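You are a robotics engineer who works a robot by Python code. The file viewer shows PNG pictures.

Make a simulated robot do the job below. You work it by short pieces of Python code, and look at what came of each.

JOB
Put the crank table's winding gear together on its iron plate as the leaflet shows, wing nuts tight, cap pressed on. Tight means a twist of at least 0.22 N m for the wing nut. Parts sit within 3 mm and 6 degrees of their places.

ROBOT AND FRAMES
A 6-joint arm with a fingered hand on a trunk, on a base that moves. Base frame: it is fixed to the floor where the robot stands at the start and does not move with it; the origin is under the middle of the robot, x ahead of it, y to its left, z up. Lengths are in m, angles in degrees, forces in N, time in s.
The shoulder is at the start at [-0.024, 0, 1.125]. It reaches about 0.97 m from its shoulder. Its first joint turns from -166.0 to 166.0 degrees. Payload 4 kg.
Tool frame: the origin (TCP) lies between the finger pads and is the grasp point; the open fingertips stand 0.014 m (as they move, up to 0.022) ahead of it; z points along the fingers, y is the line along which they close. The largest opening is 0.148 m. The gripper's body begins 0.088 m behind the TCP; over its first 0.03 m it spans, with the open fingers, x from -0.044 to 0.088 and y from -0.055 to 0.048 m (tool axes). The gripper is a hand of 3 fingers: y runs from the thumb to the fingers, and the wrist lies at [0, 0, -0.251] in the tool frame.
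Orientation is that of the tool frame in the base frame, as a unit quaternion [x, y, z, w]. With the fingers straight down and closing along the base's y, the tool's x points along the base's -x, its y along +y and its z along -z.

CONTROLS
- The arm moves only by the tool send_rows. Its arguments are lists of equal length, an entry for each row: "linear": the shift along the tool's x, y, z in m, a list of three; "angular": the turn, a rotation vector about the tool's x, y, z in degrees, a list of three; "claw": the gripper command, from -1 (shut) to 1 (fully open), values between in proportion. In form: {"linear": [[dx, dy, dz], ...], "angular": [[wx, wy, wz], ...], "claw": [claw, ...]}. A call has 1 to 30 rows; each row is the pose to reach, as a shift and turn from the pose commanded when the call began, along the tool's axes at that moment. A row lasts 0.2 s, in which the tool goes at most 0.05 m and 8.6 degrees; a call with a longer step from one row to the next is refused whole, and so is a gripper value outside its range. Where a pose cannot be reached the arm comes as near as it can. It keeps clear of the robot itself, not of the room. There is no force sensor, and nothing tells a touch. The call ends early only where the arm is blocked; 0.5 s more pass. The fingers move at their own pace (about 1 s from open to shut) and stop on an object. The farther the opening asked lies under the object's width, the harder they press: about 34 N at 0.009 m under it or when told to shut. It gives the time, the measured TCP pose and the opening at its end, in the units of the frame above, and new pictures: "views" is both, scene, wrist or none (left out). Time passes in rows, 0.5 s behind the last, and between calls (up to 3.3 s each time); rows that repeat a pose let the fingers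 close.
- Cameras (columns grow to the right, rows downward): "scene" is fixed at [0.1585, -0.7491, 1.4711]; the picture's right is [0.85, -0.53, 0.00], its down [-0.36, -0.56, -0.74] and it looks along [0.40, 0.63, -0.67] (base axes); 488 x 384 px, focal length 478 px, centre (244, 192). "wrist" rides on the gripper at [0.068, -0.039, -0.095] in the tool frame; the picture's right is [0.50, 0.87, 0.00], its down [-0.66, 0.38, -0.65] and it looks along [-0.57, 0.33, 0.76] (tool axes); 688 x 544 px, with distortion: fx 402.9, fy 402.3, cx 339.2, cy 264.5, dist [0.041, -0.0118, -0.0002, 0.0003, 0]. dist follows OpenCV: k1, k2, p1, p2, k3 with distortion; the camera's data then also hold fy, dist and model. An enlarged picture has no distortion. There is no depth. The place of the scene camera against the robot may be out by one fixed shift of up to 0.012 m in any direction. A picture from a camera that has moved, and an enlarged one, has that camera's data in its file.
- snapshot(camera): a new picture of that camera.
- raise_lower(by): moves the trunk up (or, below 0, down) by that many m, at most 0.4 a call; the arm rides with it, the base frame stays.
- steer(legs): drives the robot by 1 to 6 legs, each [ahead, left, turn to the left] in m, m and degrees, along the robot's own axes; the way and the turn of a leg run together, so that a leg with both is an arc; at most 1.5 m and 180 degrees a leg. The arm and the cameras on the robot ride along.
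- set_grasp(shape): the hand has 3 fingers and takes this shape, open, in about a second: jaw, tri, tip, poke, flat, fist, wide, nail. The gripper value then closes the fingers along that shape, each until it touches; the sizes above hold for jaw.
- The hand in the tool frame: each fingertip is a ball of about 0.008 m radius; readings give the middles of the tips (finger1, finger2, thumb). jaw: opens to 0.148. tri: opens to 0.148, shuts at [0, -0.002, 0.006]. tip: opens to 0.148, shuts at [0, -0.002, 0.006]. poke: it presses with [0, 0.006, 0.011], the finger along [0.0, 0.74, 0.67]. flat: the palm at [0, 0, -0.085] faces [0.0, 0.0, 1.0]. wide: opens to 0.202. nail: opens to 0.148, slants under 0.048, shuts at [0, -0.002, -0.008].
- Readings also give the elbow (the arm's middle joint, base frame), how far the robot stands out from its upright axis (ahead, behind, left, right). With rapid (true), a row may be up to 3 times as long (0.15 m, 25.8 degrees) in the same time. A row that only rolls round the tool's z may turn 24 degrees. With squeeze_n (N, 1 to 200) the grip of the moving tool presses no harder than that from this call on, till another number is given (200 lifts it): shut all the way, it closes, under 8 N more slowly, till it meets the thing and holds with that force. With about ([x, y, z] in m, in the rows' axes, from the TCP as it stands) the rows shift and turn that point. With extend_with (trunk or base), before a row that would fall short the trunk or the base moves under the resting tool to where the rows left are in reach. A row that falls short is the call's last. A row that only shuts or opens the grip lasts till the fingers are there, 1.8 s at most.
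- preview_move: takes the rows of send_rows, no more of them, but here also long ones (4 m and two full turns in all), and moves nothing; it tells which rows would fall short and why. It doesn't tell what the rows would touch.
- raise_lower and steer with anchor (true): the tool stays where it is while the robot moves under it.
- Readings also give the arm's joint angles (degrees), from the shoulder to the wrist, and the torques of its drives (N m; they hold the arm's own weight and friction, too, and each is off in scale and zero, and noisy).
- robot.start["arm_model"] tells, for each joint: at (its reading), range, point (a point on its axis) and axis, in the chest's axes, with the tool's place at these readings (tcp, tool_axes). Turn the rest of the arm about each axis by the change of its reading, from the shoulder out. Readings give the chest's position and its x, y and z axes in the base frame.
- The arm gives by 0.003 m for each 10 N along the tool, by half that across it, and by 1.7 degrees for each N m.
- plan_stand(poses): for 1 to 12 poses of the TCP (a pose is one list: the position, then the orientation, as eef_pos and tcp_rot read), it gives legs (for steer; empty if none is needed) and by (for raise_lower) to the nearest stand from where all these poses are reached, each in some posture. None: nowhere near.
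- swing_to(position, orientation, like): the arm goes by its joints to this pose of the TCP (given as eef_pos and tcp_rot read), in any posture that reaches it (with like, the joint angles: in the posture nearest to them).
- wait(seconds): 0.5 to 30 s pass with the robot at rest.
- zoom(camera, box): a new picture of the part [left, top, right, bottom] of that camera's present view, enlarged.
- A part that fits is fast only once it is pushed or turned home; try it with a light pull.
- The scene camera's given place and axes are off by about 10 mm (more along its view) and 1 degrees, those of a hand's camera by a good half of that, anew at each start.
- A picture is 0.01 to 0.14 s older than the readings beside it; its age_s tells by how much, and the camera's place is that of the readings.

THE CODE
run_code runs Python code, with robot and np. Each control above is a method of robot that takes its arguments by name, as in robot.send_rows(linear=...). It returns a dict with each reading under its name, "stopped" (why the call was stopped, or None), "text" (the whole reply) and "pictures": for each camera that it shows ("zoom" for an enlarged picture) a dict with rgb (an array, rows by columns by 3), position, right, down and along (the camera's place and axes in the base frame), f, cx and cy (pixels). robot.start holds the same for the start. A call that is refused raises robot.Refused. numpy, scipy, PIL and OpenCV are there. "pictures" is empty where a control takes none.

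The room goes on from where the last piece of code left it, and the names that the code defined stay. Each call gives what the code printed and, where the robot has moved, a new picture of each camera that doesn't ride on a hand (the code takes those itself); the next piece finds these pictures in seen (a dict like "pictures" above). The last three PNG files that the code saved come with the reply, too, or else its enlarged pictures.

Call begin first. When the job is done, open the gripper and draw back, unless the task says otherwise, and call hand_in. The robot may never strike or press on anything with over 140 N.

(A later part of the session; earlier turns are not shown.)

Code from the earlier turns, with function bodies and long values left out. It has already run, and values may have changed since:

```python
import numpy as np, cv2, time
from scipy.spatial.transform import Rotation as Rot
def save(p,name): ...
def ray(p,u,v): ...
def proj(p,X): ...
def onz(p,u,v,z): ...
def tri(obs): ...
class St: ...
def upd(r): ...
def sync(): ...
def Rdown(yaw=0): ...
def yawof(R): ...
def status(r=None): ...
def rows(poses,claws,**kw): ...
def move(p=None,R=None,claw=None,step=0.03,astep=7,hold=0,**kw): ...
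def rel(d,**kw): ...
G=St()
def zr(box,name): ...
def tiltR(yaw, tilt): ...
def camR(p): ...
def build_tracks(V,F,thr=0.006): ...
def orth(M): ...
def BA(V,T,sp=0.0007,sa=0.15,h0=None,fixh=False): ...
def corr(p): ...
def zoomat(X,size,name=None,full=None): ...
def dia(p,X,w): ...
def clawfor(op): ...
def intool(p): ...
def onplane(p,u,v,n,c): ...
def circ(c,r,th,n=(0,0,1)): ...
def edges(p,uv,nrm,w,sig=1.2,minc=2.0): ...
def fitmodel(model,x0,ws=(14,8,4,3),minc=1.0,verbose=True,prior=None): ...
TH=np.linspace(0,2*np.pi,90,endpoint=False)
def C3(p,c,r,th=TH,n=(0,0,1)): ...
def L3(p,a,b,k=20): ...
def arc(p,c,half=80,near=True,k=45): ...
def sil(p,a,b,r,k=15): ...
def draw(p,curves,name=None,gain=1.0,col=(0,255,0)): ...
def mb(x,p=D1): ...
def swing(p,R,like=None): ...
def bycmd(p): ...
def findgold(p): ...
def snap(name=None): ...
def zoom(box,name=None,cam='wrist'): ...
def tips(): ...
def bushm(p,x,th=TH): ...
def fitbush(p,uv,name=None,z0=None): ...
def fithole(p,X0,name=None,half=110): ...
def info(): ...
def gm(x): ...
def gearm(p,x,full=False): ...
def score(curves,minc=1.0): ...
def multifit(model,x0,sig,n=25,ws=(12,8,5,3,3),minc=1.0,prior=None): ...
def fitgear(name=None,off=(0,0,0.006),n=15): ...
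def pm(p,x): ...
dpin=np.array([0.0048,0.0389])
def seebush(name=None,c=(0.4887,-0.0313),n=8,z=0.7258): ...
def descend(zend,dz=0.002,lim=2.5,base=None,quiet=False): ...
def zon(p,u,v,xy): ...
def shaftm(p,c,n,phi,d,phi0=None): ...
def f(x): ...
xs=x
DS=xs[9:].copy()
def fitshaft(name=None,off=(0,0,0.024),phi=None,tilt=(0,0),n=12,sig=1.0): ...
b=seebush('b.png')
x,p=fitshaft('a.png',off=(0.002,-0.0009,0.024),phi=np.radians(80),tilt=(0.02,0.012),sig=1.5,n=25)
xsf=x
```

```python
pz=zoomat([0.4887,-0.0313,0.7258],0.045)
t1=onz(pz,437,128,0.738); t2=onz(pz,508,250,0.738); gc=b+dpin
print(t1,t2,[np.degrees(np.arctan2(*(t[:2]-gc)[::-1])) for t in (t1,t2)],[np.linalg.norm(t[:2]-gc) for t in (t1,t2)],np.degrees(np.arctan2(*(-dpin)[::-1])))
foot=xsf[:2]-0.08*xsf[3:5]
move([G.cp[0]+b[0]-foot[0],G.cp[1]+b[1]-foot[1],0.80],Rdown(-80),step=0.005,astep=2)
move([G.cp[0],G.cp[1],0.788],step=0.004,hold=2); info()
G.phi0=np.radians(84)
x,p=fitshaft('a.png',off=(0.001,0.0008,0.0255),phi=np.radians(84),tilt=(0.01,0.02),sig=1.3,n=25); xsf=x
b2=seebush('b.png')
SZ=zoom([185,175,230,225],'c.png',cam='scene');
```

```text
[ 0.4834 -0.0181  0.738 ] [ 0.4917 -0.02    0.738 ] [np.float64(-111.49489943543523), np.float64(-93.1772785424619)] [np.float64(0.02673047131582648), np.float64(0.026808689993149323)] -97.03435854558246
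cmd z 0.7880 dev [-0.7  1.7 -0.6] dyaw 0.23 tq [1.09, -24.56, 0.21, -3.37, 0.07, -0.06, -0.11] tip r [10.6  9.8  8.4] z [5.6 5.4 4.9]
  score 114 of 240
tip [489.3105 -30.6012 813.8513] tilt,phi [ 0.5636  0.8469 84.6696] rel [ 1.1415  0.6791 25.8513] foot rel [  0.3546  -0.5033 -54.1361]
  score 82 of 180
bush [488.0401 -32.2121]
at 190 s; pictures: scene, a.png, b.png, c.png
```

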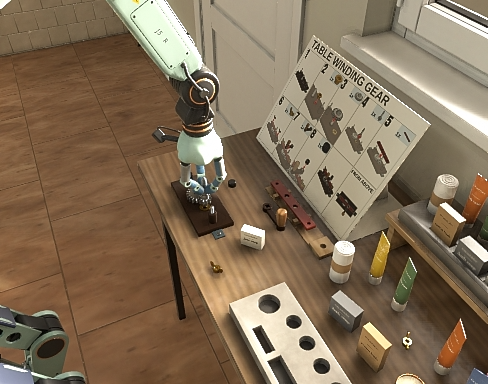

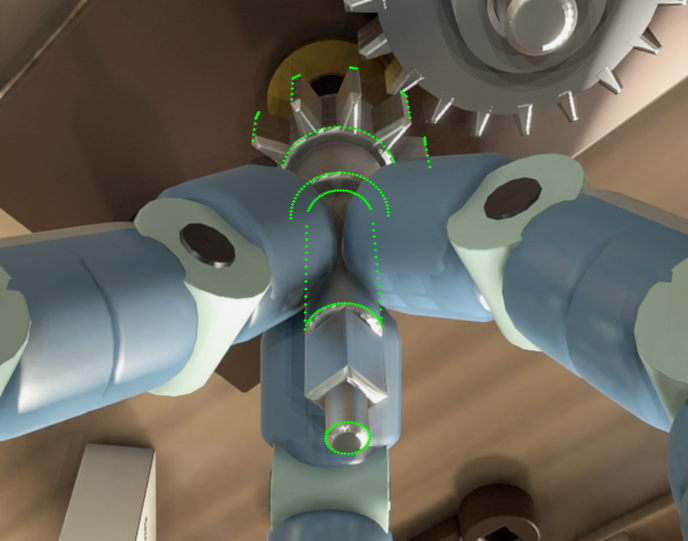

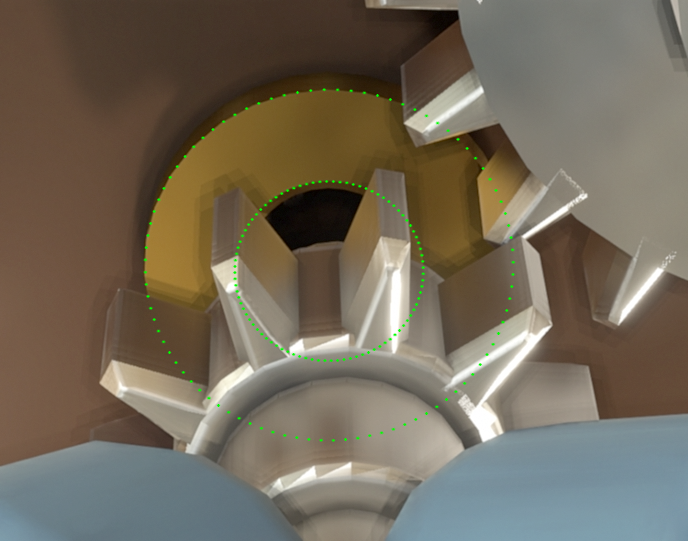

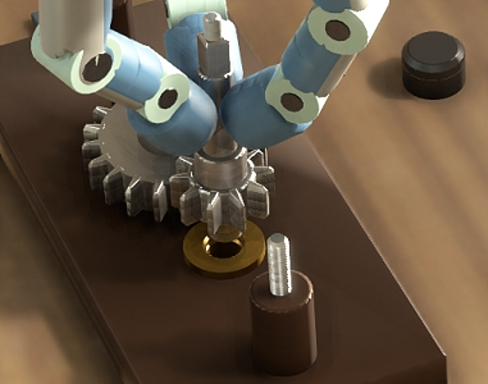

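```python
pg=zoomat([0.4925,-0.002,0.738],0.07)
xg=multifit(lambda x:gearm(pg,[x[0],x[1],0.748,0,0]),b2+dpin,[0.0005]*2,n=8); print(xg*1000,(xg-b2)*1000)
def topview(p,c,z,half,px=600,gain=1.2):
    g=np.linspace(-half,half,px); Y,Xx=np.meshgrid(g[::-1],g[::-1])  # up = +x, left = +y
    uv=proj(p,np.c_[c[0]+Xx.ravel(),c[1]+Y.ravel(),np.full(px*px,z)]).reshape(px,px,2).astype(np.float32)
    im=cv2.remap(p['rgb'],uv[...,0],uv[...,1],cv2.INTER_CUBIC)
    return np.clip(255*(im/255.)**(1/gain),0,255).astype(np.uint8)
def tvpt(c,half,px,X): return (int(round((half-(X[1]-c[1]))/(2*half)*(px-1))),int(round((half-(X[0]-c[0]))/(2*half)*(px-1))))
im=topview(pg,xg,0.738,0.045,800)
cv2.line(im,tvpt(xg,0.045,800,xg),tvpt(xg,0.045,800,b2),(0,255,0),1)
for k in range(22):
    t=np.arctan2(*(b2-xg)[::-1])+(k+0.5)*2*np.pi/22
    cv2.circle(im,tvpt(xg,0.045,800,xg+0.0275*np.array([np.cos(t),np.sin(t)])),2,(255,0,0),-1)
save(im,'a.png')
```

```text
score 182 of 270
[493.2162   6.5924] [ 5.1761 38.8045]
at 190 s; pictures: a.png
```

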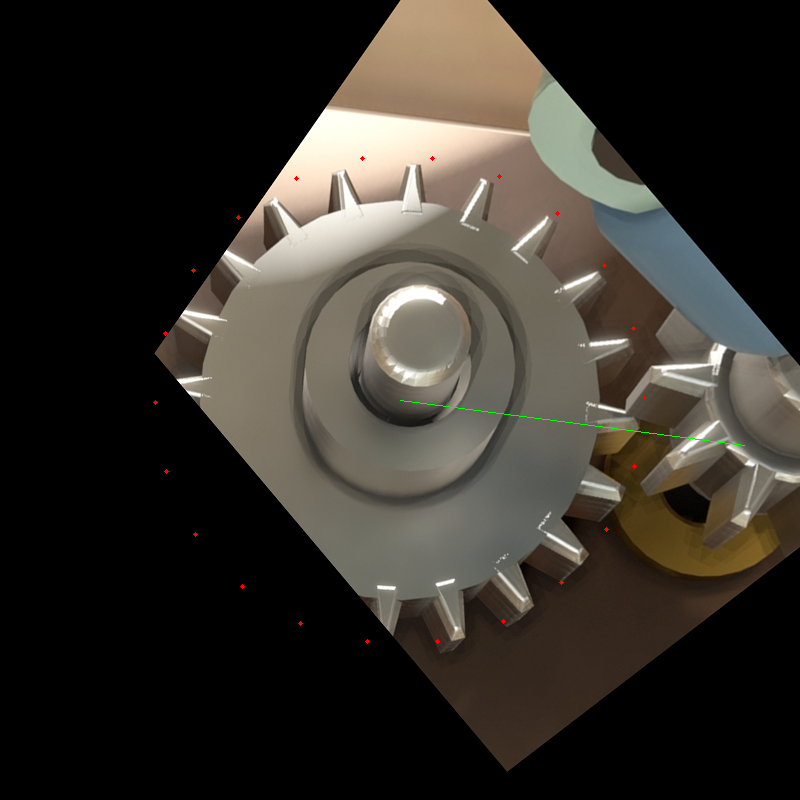

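```python
move([G.cp[0]-0.0004,G.cp[1]-0.0004,0.786],Rdown(-69.7),astep=3,hold=2); info()
G.phi0=np.radians(95)
b2=seebush()
SZ=zoom([185,175,230,225],cam='scene')
def shifted(p,X,uv):
    q=dict(p); o,d=ray(p,*uv); X=np.array(X); q['position']=X-d*((X-o)@d); return q
def scene_on_bush(SZ,b,uv0):
    s0=shifted(SZ,[*b,0.7258],uv0)
    f=lambda x:[C3(s0,[x[0],x[1],0.7258],0.012,arc(s0,[x[0],x[1],0.7258],110)),C3(s0,[x[0],x[1],0.7258],0.00615,arc(s0,[x[0],x[1],0.7258],110)),C3(s0,[x[0],x[1],0.7228],0.012,arc(s0,[x[0],x[1],0.7258],70))]
    x=multifit(f,b,[0.0003]*2,n=6,ws=(4,3,2)); 
    return shifted(SZ,[*b,0.7258],proj(s0,[*x,0.7258]))
S1=scene_on_bush(SZ,b2,(224,248))
x,p=fitshaft('a.png',off=(0.001,0.0008,0.0255),phi=np.radians(95),tilt=(0.01,0.02),sig=1.3,n=20); xsf=x
def sm(S,x):
    n=np.array([x[3],x[4],1]); n/=np.linalg.norm(n); q=dict(S); q['cp']=np.array(x[:3])
    return shaftm(q,x[:3],n,x[5],DS)+[C3(q,np.array(x[:3])-0.079*n,0.005,arc(q,x[:3],90,k=15),n)]
cv=sm(S1,x)+[C3(S1,[*b2,0.7258],0.012),C3(S1,[*b2,0.7258],0.00615,TH[::3])]
def drawbig(p,curves,name,k=2,gain=1.3):
    q=dict(p); q['rgb']=cv2.resize(p['rgb'],None,fx=k,fy=k,interpolation=cv2.INTER_CUBIC); q['f']=p['f']*k; q['cx']=(p['cx']+0.5)*k-0.5; q['cy']=(p['cy']+0.5)*k-0.5
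    if 'fy' in q: q['fy']=p['fy']*k
    return draw(q,[(q,c[1],c[2]) for c in curves if c[0]['rgb'] is p['rgb']],name,gain)
drawbig(S1,cv,'b.png',k=3);
```

```text
cmd z 0.7860 dev [ 0.3  0.6 -0.8] dyaw -0.10 tq [1.13, -24.17, -0.14, -3.69, 0.07, 0.0, -0.06] tip r [10.6  9.8  8.4] z [5.6 5.4 4.9]
  score 72 of 180
bush [488.9464 -32.1381]
  score 104 of 135
  score 117 of 240
tip [488.9882 -30.9793 811.5823] tilt,phi [ 0.5394  0.8168 94.9039] rel [ 1.2192  0.7009 25.5823] foot rel [  0.4661  -0.4393 -54.4061]
at 191 s; pictures: scene, a.png, b.png
```

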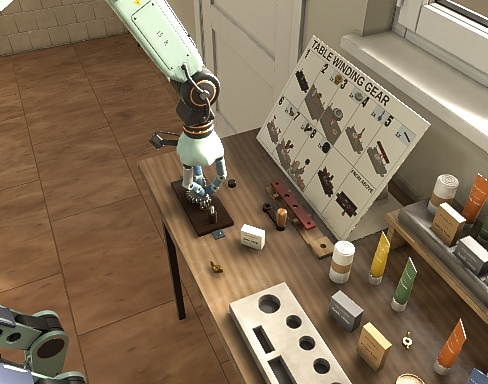

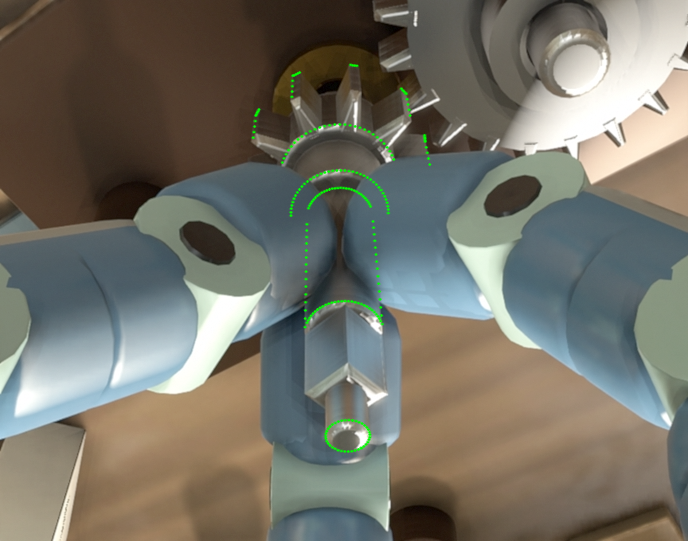

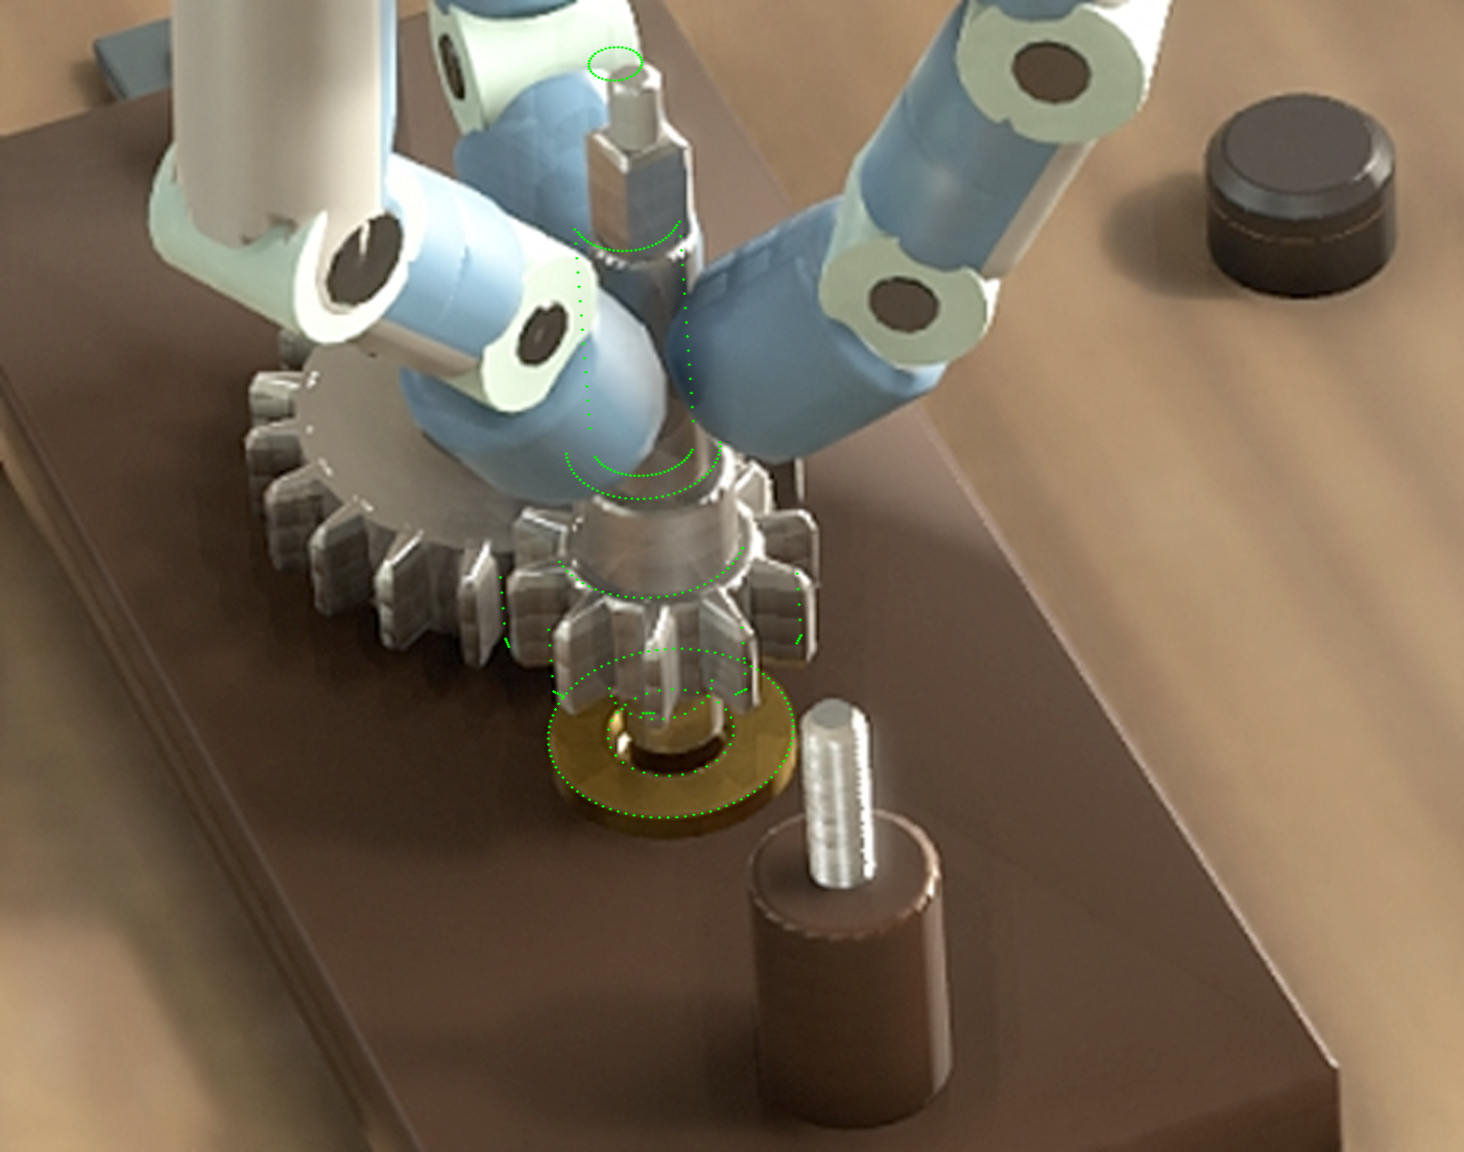

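```python
rel([0.00015,0.00025,0])
ok=descend(0.7695,0.0015,1.8,base=-24.4)
SZ=zoom([185,175,230,225],cam='scene'); save(cv2.resize(SZ['rgb'],None,fx=2,fy=2,interpolation=cv2.INTER_CUBIC),'b.png')
x,p=fitshaft('a.png',off=(0.001,0.0008,0.0255),phi=np.radians(95),tilt=(0.01,0.02),sig=1.3,n=12)
```

```text
cmd z 0.7845 dev [-0.8  0.6  0.5] dyaw -0.10 tq [1.02, -24.22, 0.28, -3.81, 0.1, -0.04, -0.12] tip r [10.6  9.8  8.4] z [5.6 5.4 4.9]
cmd z 0.7830 dev [-0.3  0.5 -0.3] dyaw -0.10 tq [1.17, -24.26, -0.05, -3.89, 0.07, -0.04, -0.11] tip r [10.6  9.8  8.4] z [5.6 5.4 4.9]
cmd z 0.7815 dev [-0.7  0.2 -0.5] dyaw -0.10 tq [1.12, -23.78, 0.0, -3.96, 0.08, -0.08, -0.12] tip r [9.9 9.8 8.8] z [6.2 5.4 4.8]
cmd z 0.7800 dev [-0.4 -0.4  0.3] dyaw -0.10 tq [1.05, -24.04, -0.11, -3.83, 0.07, -0.02, -0.12] tip r [9.9 9.8 8.8] z [6.2 5.4 4.8]
cmd z 0.7785 dev [ 1.  -1.4 -0.8] dyaw -0.10 tq [1.34, -23.95, 0.12, -3.87, 0.07, -0.04, -0.14] tip r [9.9 9.8 8.8] z [6.2 5.4 4.8]
cmd z 0.7770 dev [-0.8 -0.4 -0. ] dyaw -0.10 tq [1.08, -24.23, -0.1, -3.77, 0.06, -0.04, -0.12] tip r [9.9 9.8 8.8] z [6.2 5.4 4.8]
cmd z 0.7755 dev [1.5 0.1 0.2] dyaw -0.10 tq [1.11, -23.69, 0.01, -3.81, 0.07, -0.06, -0.13] tip r [9.9 9.8 8.8] z [6.2 5.4 4.8]
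cmd z 0.7740 dev [ 0.5  0.1 -0.3] dyaw -0.10 tq [1.32, -24.46, -0.16, -3.92, 0.08, -0.02, -0.11] tip r [9.9 9.8 8.8] z [6.2 5.4 4.8]
cmd z 0.7725 dev [ 0.9  0.7 -0.3] dyaw -0.10 tq [1.02, -24.58, 0.06, -3.98, 0.05, -0.08, -0.12] tip r [9.9 9.8 8.8] z [6.2 5.4 4.8]
cmd z 0.7710 dev [0.9 0.7 0.7] dyaw -0.10 tq [1.15, -23.57, 0.0, -3.14, 0.1, -0.17, -0.13] tip r [9.9 9.8 8.8] z [6.2 5.4 4.8]
cmd z 0.7695 dev [-0.4  0.2  1.8] dyaw -0.10 tq [1.27, -20.88, 0.05, -2.82, 0.09, -0.29, -0.12] tip r [9.9 9.8 8.8] z [6.2 5.4 4.8]
contact at cmd z 0.7695 dtq 3.52
  score 115 of 240
tip [488.4214 -30.8385 795.5755] tilt,phi [-0.3172  0.547  95.6807] rel [ 0.5024  0.5918 26.0755] foot rel [  0.9452  -0.172  -53.9196]
at 197 s; pictures: scene, b.png, a.png
```

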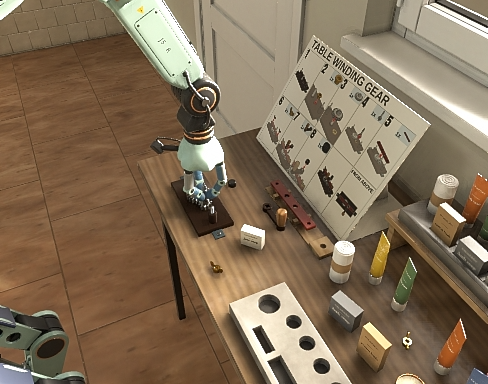

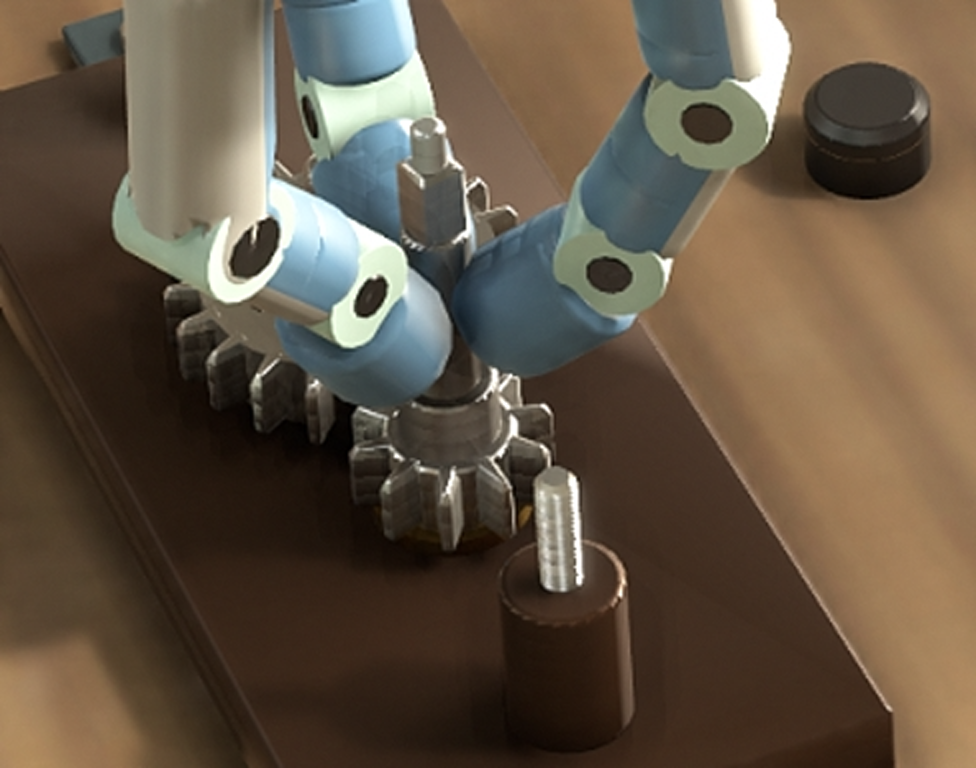

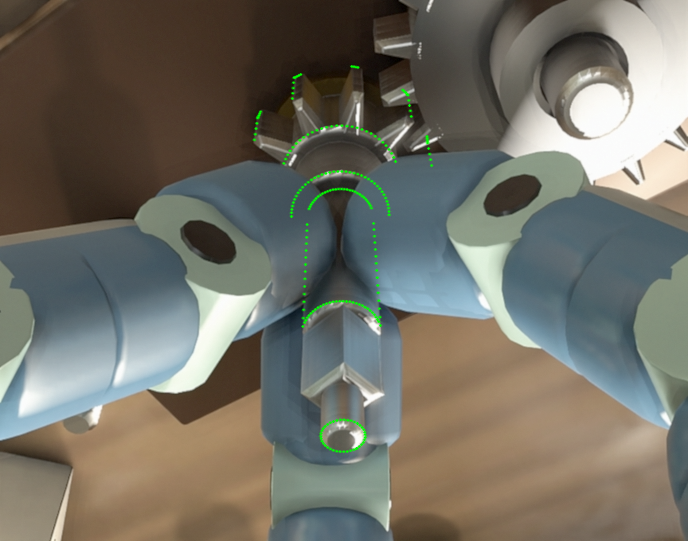

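```python
move([G.cp[0],G.cp[1],0.7714]); move(R=Rdown(-82),astep=2,hold=1); info()
move(claw=clawfor(0.03),hold=3); tips()
move([G.cp[0],G.cp[1],0.83],step=0.01); move([0.49,-0.025,0.84],Rdown(-36.8),claw=clawfor(0.13),hold=3)
PP=snap('c.png'); PP1=zoomat([0.49,-0.015,0.755],0.11,'a.png',PP)
move([0.60,-0.14,0.87],Rdown(-36.8),hold=2); BA_=snap('b.png')
```

```text
cmd z 0.7714 dev [1.3 0.  1.5] dyaw 0.11 tq [1.8, -24.05, -0.16, -3.93, 0.08, -0.07, -0.12] tip r [ 9.9 10.5  8.8] z [6.2 5.4 4.8]
open 0.0313 tips r [23.5 23.  23.2] z [6.1 4.7 6.1] mean [0.  0.5 5.6]
at 206 s; pictures: scene, c.png, a.png, b.png
```

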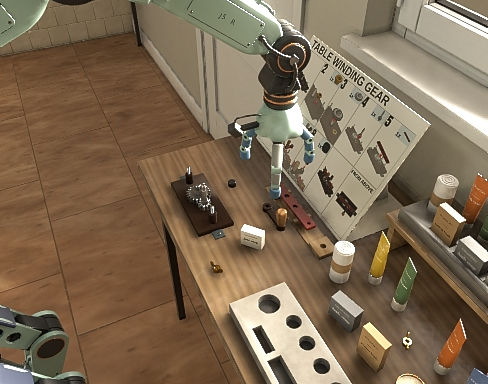

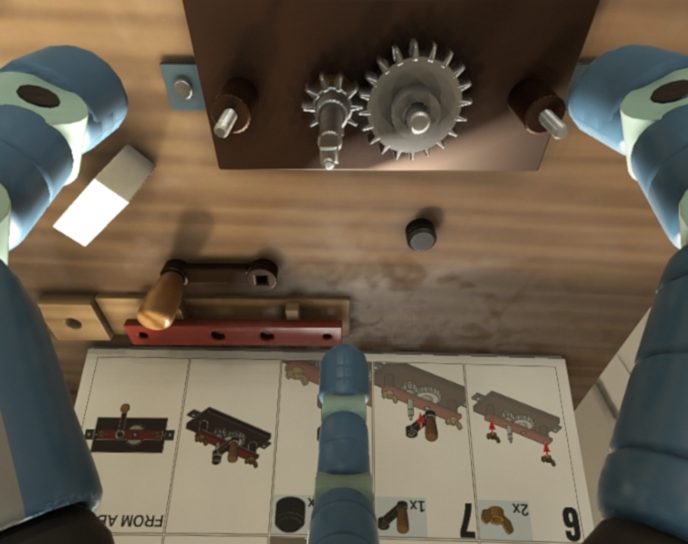

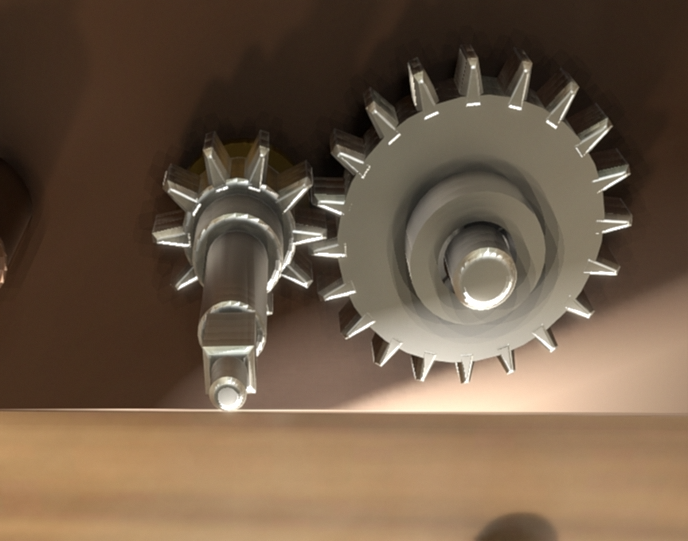

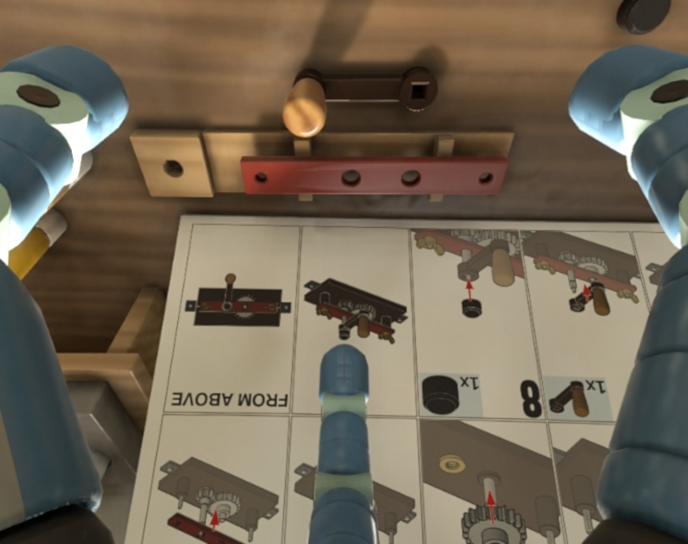

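```python
BR1=zoomat([0.655,-0.125,0.73],0.21,'a.png',BA_)
move([0.645,-0.125,0.82],Rdown(23.2),claw=clawfor(0.07),hold=3); status()
BB=snap('c.png'); BR2=zoomat([0.655,-0.13,0.73],0.19,'b.png',BB)
```

```text
t 208.4 p [ 0.6455 -0.1246  0.8195] yaw 23.4 z-axis [ 0.  0. -1.] open 0.0692 stop None q [10.5, 62.8, 0.0, 50.8, 1.6, 58.9, -124.7]
at 208 s; pictures: scene, a.png, c.png, b.png
```

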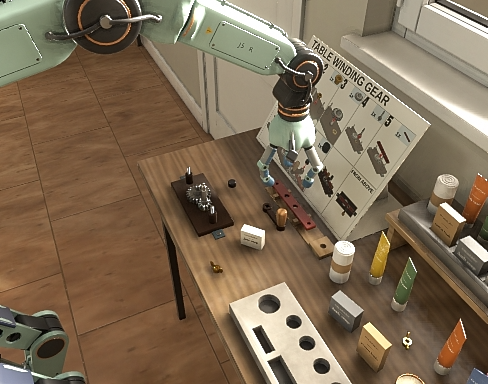

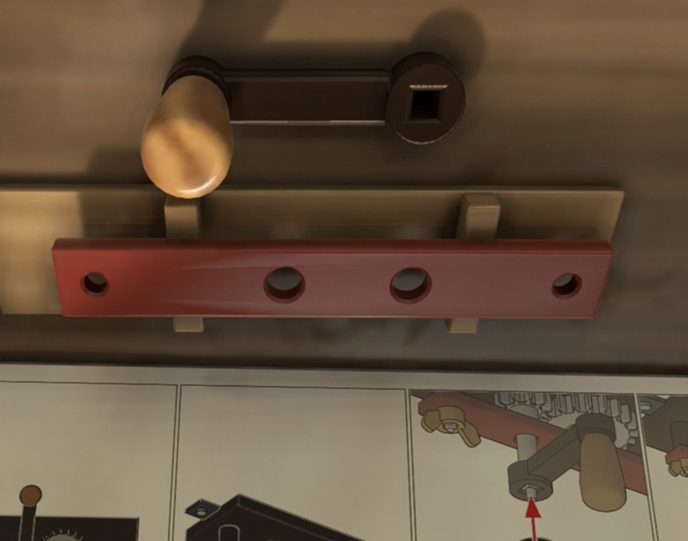

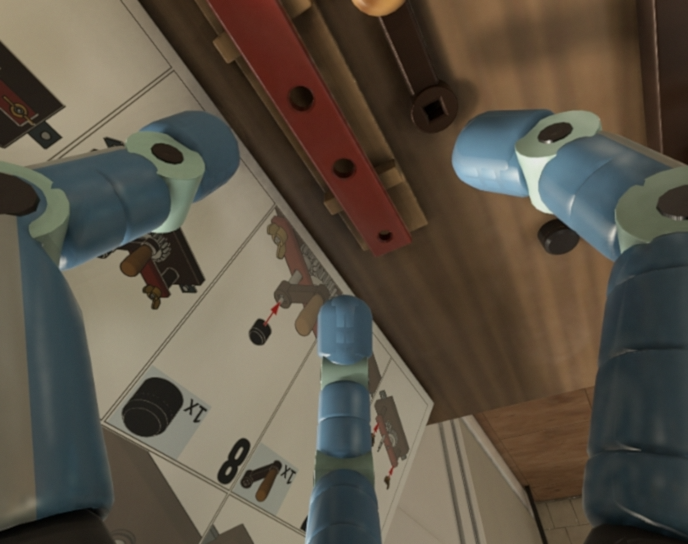

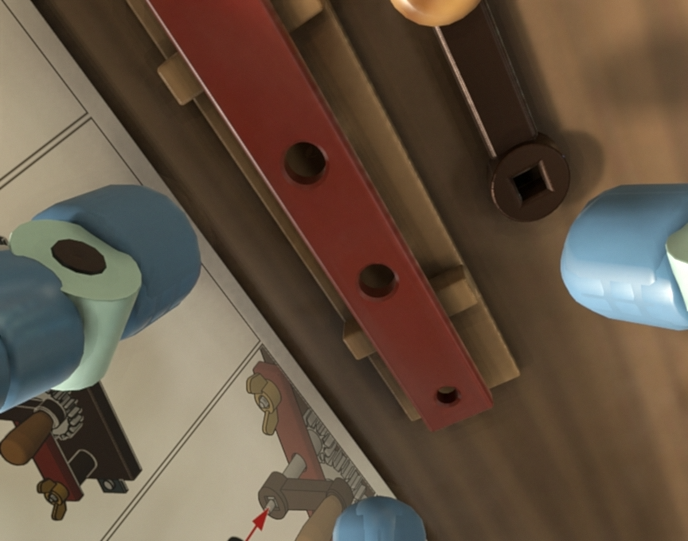

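```python
for n,a,b_ in [('pinhole',(284,285),(305,163)),('shafthole',(410,286),(377,280)),('end',(567,286),(447,395)),('bearerL',(497,205),(466,279)),('base',(624,190),(520,376)),('crank',(426,104),(529,183))]:
    print(n,*tri([(BR1,*a),(BR2,*b_)]))
zb=0.729
hs=np.array([onz(BR1,u,v,zb) for u,v in [(95,284),(284,285),(410,286),(567,286)]]); print(hs,np.linalg.norm(np.diff(hs,axis=0),axis=1))
cs=np.array([onz(BR1,u,v,zb) for u,v in [(52,250),(613,252),(597,318),(62,316)]]); print(cs)
print([onz(BR1,u,v,zb-0.006) for u,v in [(165,205),(201,205),(462,205),(497,205),(175,331),(477,333)]])
zoom([255,170,335,250],'a.png',cam='scene');
```

```text
pinhole [ 0.6563 -0.1445  0.7334] [0.0006 0.0006]
shafthole [ 0.6613 -0.1063  0.7325] [0.0006 0.0006]
end [ 0.6676 -0.0582  0.731 ] [0.0003 0.0003]
bearerL [ 0.6461 -0.0786  0.7111] [0.0029 0.0029]
base [ 0.6477 -0.0385  0.7128] [0.0004 0.0004]
crank [ 0.6125 -0.0999  0.7194] [0.0002 0.0002]
[[ 0.6523 -0.2029  0.729 ]
 [ 0.6592 -0.1443  0.729 ]
 [ 0.6638 -0.1055  0.729 ]
 [ 0.6691 -0.0574  0.729 ]] [0.0589 0.0391 0.0484]
[[ 0.6396 -0.2131  0.729 ]
 [ 0.659  -0.045   0.729 ]
 [ 0.6817 -0.0467  0.729 ]
 [ 0.6623 -0.2162  0.729 ]]
[array([ 0.632 , -0.1773,  0.723 ]), array([ 0.6332, -0.1666,  0.723 ]), array([ 0.6419, -0.0894,  0.723 ]), array([ 0.643 , -0.0791,  0.723 ]), array([ 0.6754, -0.1824,  0.723 ]), array([ 0.6871, -0.0829,  0.723 ])]
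at 208 s; pictures: a.png
```

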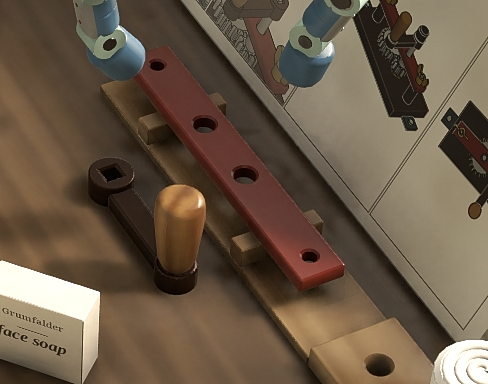

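```python
# bridge frame: u along its length, toward the stud L end once fitted; origin at the middle of the top face
def bridgem(p,x,d,sel=None):
    R=Rot.from_euler('ZYX',[x[3],x[4],x[5]]).as_matrix(); c=np.array(x[:3]); e,s,n=R.T
    out=[C3(p,c+e*u,r,TH[::2],n) for u,r in [(-d[0],d[3]),(d[1],d[4]),(d[2],d[4]),(d[0],d[3])]]
    out+=[L3(p,c-e*0.08+sg*s*d[5],c+e*0.08+sg*s*d[5],50) for sg in (1,-1)]
    return out
f=lambda x:bridgem(BR1,[x[0],x[1],x[2],x[3],0,0],[0.072,*x[4:9]])
c0=onz(BR1,331,285,0.7325)
x=multifit(f,[*c0,np.radians(263.2),-0.0243,0.0143,0.0042,0.0062,0.0114],[3e-4,3e-4,5e-4,0.003,2e-4,2e-4,1e-4,1e-4,2e-4],n=10,ws=(5,3,2)); print(x[:3]*1000,np.degrees(x[3]),x[4:]*1000)
drawbig(BR1,f(x),'a.png'); DB=np.r_[0.072,x[4:]]
f=lambda y:bridgem(BR2,[*y,0,0],DB); y=multifit(f,x[:4],[7e-4,7e-4,5e-4,0.003],n=10,ws=(6,4,3,2)); print(y[:3]*1000,np.degrees(y[3])); drawbig(BR2,f(y),'b.png');
```

```text
score 212 of 280
[ 659.5635 -129.7259  730.8663] 263.43880542322506 [-24.2178  14.6196   4.4971   6.4711  11.7593]
  score 110 of 280
[ 659.152  -128.743   729.8686] 262.8549241811964
at 208 s; pictures: a.png, b.png
```

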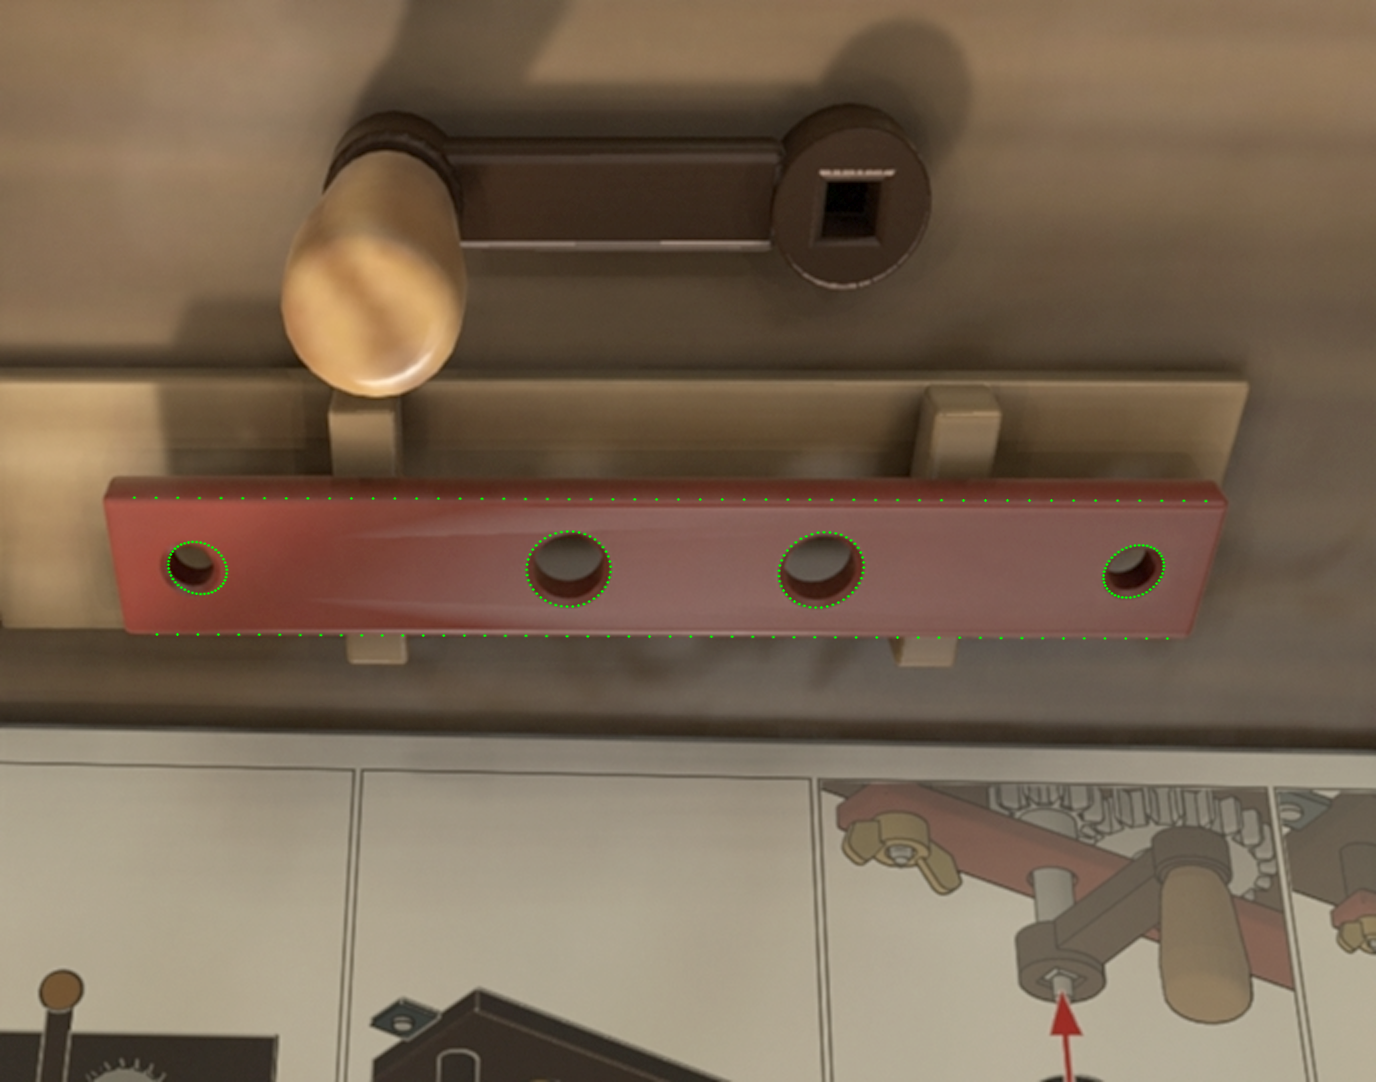

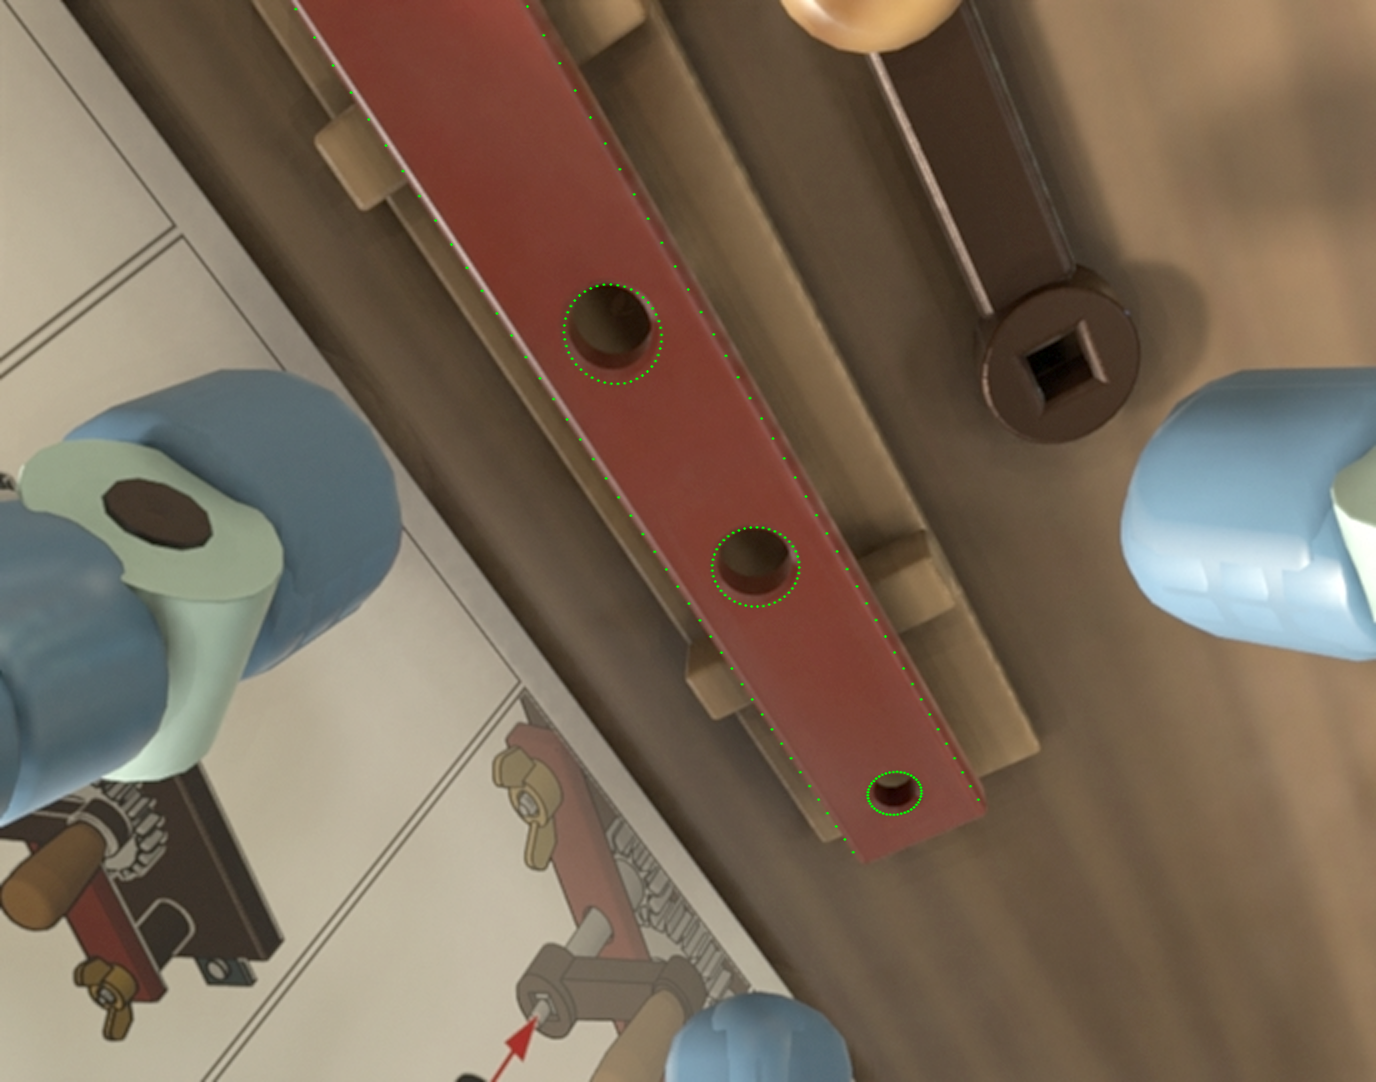

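```python
f=lambda x:bridgem(BR1,[x[0],x[1],x[2],x[3],0,0],[0.073,*x[4:9]])
c0=onz(BR1,331,285,0.7297)
x=multifit(f,[*c0,np.radians(263.2),-0.0247,0.0143,0.0044,0.0064,0.0118],[3e-4,3e-4,3e-4,0.003,2e-4,2e-4,1e-4,1e-4,1e-4],n=10,ws=(4,3,2)); print(x[:3]*1000,np.degrees(x[3]),x[4:]*1000)
DB=np.r_[0.073,x[4:]]
e1=np.array([np.cos(np.radians(-6.7)),np.sin(np.radians(-6.7)),0])
gp=np.array([0.6595,-0.1295,0])+e1*0.0055
move([gp[0],gp[1],0.79],Rdown(23.3),claw=clawfor(0.052),step=0.01,hold=2)
move([gp[0],gp[1],0.76],step=0.01,hold=2); info()
BC=snap('b.png')
f=lambda y:bridgem(BC,[*y,0,0],DB); y=multifit(f,x[:4],[7e-4,7e-4,5e-4,0.003],n=10,ws=(4,3,2)); print(y[:3]*1000,np.degrees(y[3])); drawbig(BC,f(y),'a.png');
```

```text
score 213 of 280
[ 661.4046 -129.6688  727.5457] 263.42347933906194 [-24.5401  14.845    4.5833   6.5593  11.9267]
cmd z 0.7600 dev [-0.5  0.9 -0.2] dyaw 0.02 tq [1.67, -30.27, -0.16, -6.15, 0.07, -0.09, -0.14] tip r [33.6 32.7 33.8] z [5.7 5.5 6.2]
  score 77 of 280
[ 659.2735 -129.9258  729.2282] 263.1185499347947
at 211 s; pictures: scene, b.png, a.png
```

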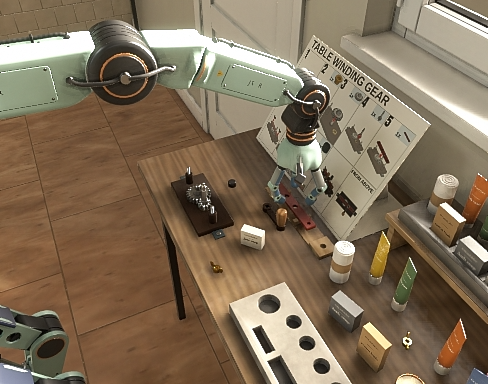

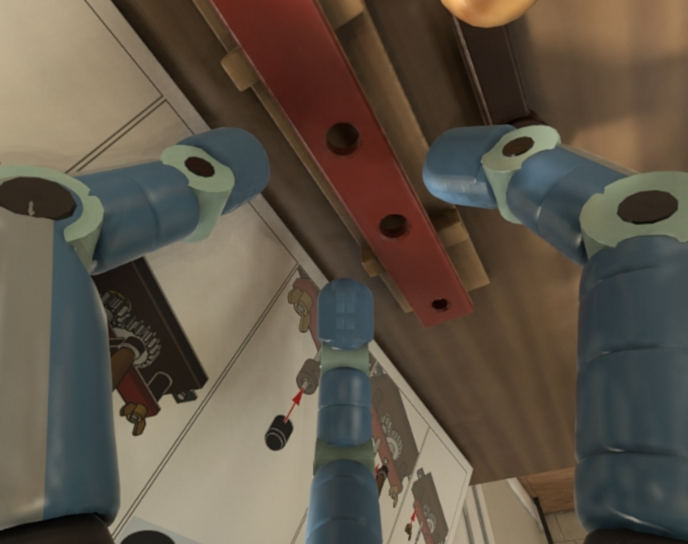

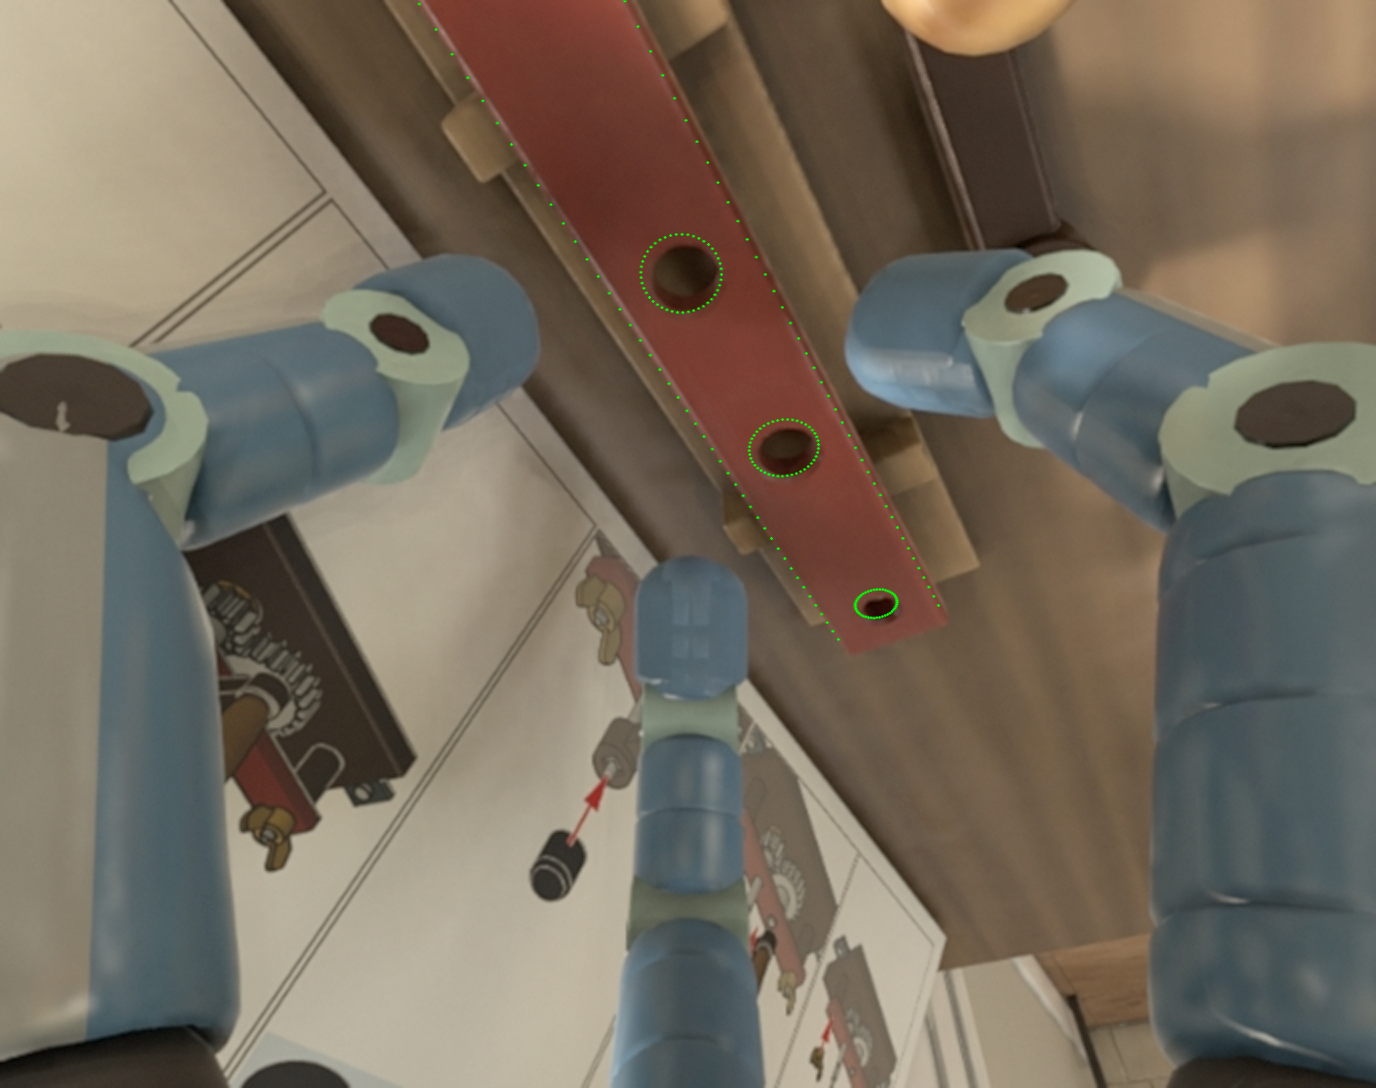

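```python
BC1=zoomat([0.660,-0.125,0.731],0.075,'a.png',BC)
pts={}
for n,a,b_,c_ in [('pinhole',(284,285),(305,163),(342,139)),('shafthole',(410,286),(377,280),(393,226)),('end',(567,286),(447,395),(440,305))]:
    pts[n]=tri([(BR1,*a),(BR2,*b_),(BC,*c_)]); print(n,*pts[n], tri([(BR2,*b_),(BC,*c_)])[0], tri([(BR1,*a),(BC,*c_)])[0])
zoom([255,165,335,235],'b.png',cam='scene');
```

```text
pinhole [ 0.6566 -0.1445  0.7324] [0.0007 0.0005 0.0003] [ 0.6566 -0.1445  0.7313] [ 0.657  -0.1444  0.7321]
shafthole [ 0.6614 -0.1062  0.7322] [0.0006 0.0006 0.0001] [ 0.6608 -0.107   0.7332] [ 0.6617 -0.106   0.7321]
end [ 0.6669 -0.0588  0.7326] [0.0003 0.0006 0.0003] [ 0.6658 -0.0617  0.7358] [ 0.6669 -0.0586  0.7329]
at 211 s; pictures: a.png, b.png
```

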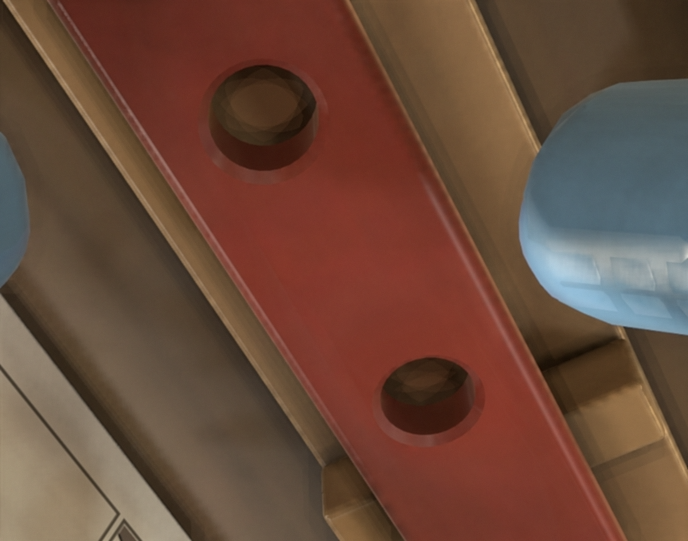

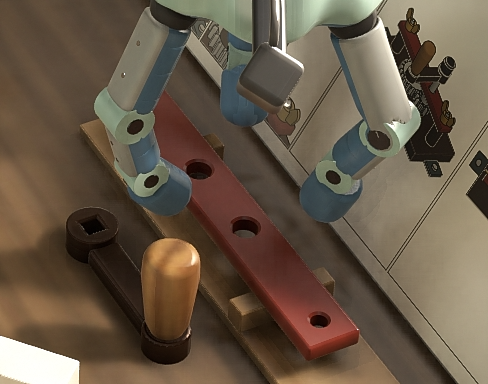

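```python
f=lambda x:bridgem(BR1,[x[0],x[1],0.7324,x[2],0,0],x[3:9])
c0=onz(BR1,331,285,0.7324)
x=multifit(f,[*c0[:2],np.radians(263.2),0.072,-0.0243,0.0143,0.0044,0.0064,0.0117],[2e-4,2e-4,0.003,2e-4,2e-4,2e-4,1e-4,1e-4,1e-4],n=15,ws=(4,3,2)); print(x[:2]*1000,np.degrees(x[2]),x[3:]*1000); DB=x[3:9].copy()
gp=np.array([0.6585,-0.130,0])+e1*0.0052
move([gp[0],gp[1],0.745],step=0.005,hold=1); info()
descend(0.7348,0.0035,1.8)
snap('a.png')
move(claw=-1,squeeze_n=25,hold=4); info(); tips()
def fitbridge(x0,name=None,n=12,sig=1.0,size=0.13):
    p=zoomat(np.array(x0[:3]),size)
    f=lambda y:bridgem(p,y,DB)
    y=multifit(f,x0,np.array([7e-4,7e-4,5e-4,0.005,0.005,0.01])*sig,n=n,ws=(8,5,3,2),minc=0.5); print('bridge',y[:3]*1000,'ypr',np.degrees(y[3:]),'rel',(y[:3]-G.cp)*1000)
    if name: drawbig(p,f(y),name)
    return y,p
y,p=fitbridge([0.6585,-0.130,0.7324,np.radians(263.3),0,0],'b.png',sig=1.5)
```

```text
score 212 of 280
[ 658.7193 -129.7362] 263.43462068684636 [ 71.5217 -24.0514  14.5314   4.4788   6.4287  11.6831]
cmd z 0.7450 dev [-0.3  0.5 -0.2] dyaw 0.02 tq [1.95, -29.41, 0.3, -6.26, 0.05, 0.08, -0.16] tip r [33.6 32.7 33.8] z [5.7 5.5 6.2]
cmd z 0.7415 dev [ 0.8  0.  -0.5] dyaw 0.02 tq [1.75, -29.82, -0.05, -6.78, 0.04, -0.11, -0.11] tip r [33.6 32.7 33.8] z [5.7 5.5 6.2]
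cmd z 0.7380 dev [ 1.1  0.  -1.1] dyaw 0.02 tq [1.64, -30.32, 0.18, -6.27, 0.06, -0.05, -0.11] tip r [33.6 32.7 33.8] z [5.7 5.5 6.2]
cmd z 0.7348 dev [ 1.1 -0.5 -0.9] dyaw 0.02 tq [1.51, -30.09, -0.04, -6.55, 0.07, -0.06, -0.1] tip r [33.6 32.7 33.8] z [5.7 5.5 6.2]
cmd z 0.7348 dev [ 1.  -0.4 -1. ] dyaw 0.02 tq [1.59, -31.19, -0.01, -6.75, 0.07, -0.03, -0.11] tip r [25.2  9.  14.2] z [6.2 0.1 2. ]
open 0.0258 tips r [25.2  9.  14.2] z [6.2 0.1 2. ] mean [ 4.  -1.   2.8]
  score 59 of 280
bridge [ 660.1286 -126.027   726.5339] ypr [263.4876   0.5757   7.5304] rel [-3.5359  4.5797 -8.2661]
at 216 s; pictures: scene, a.png, b.png
```

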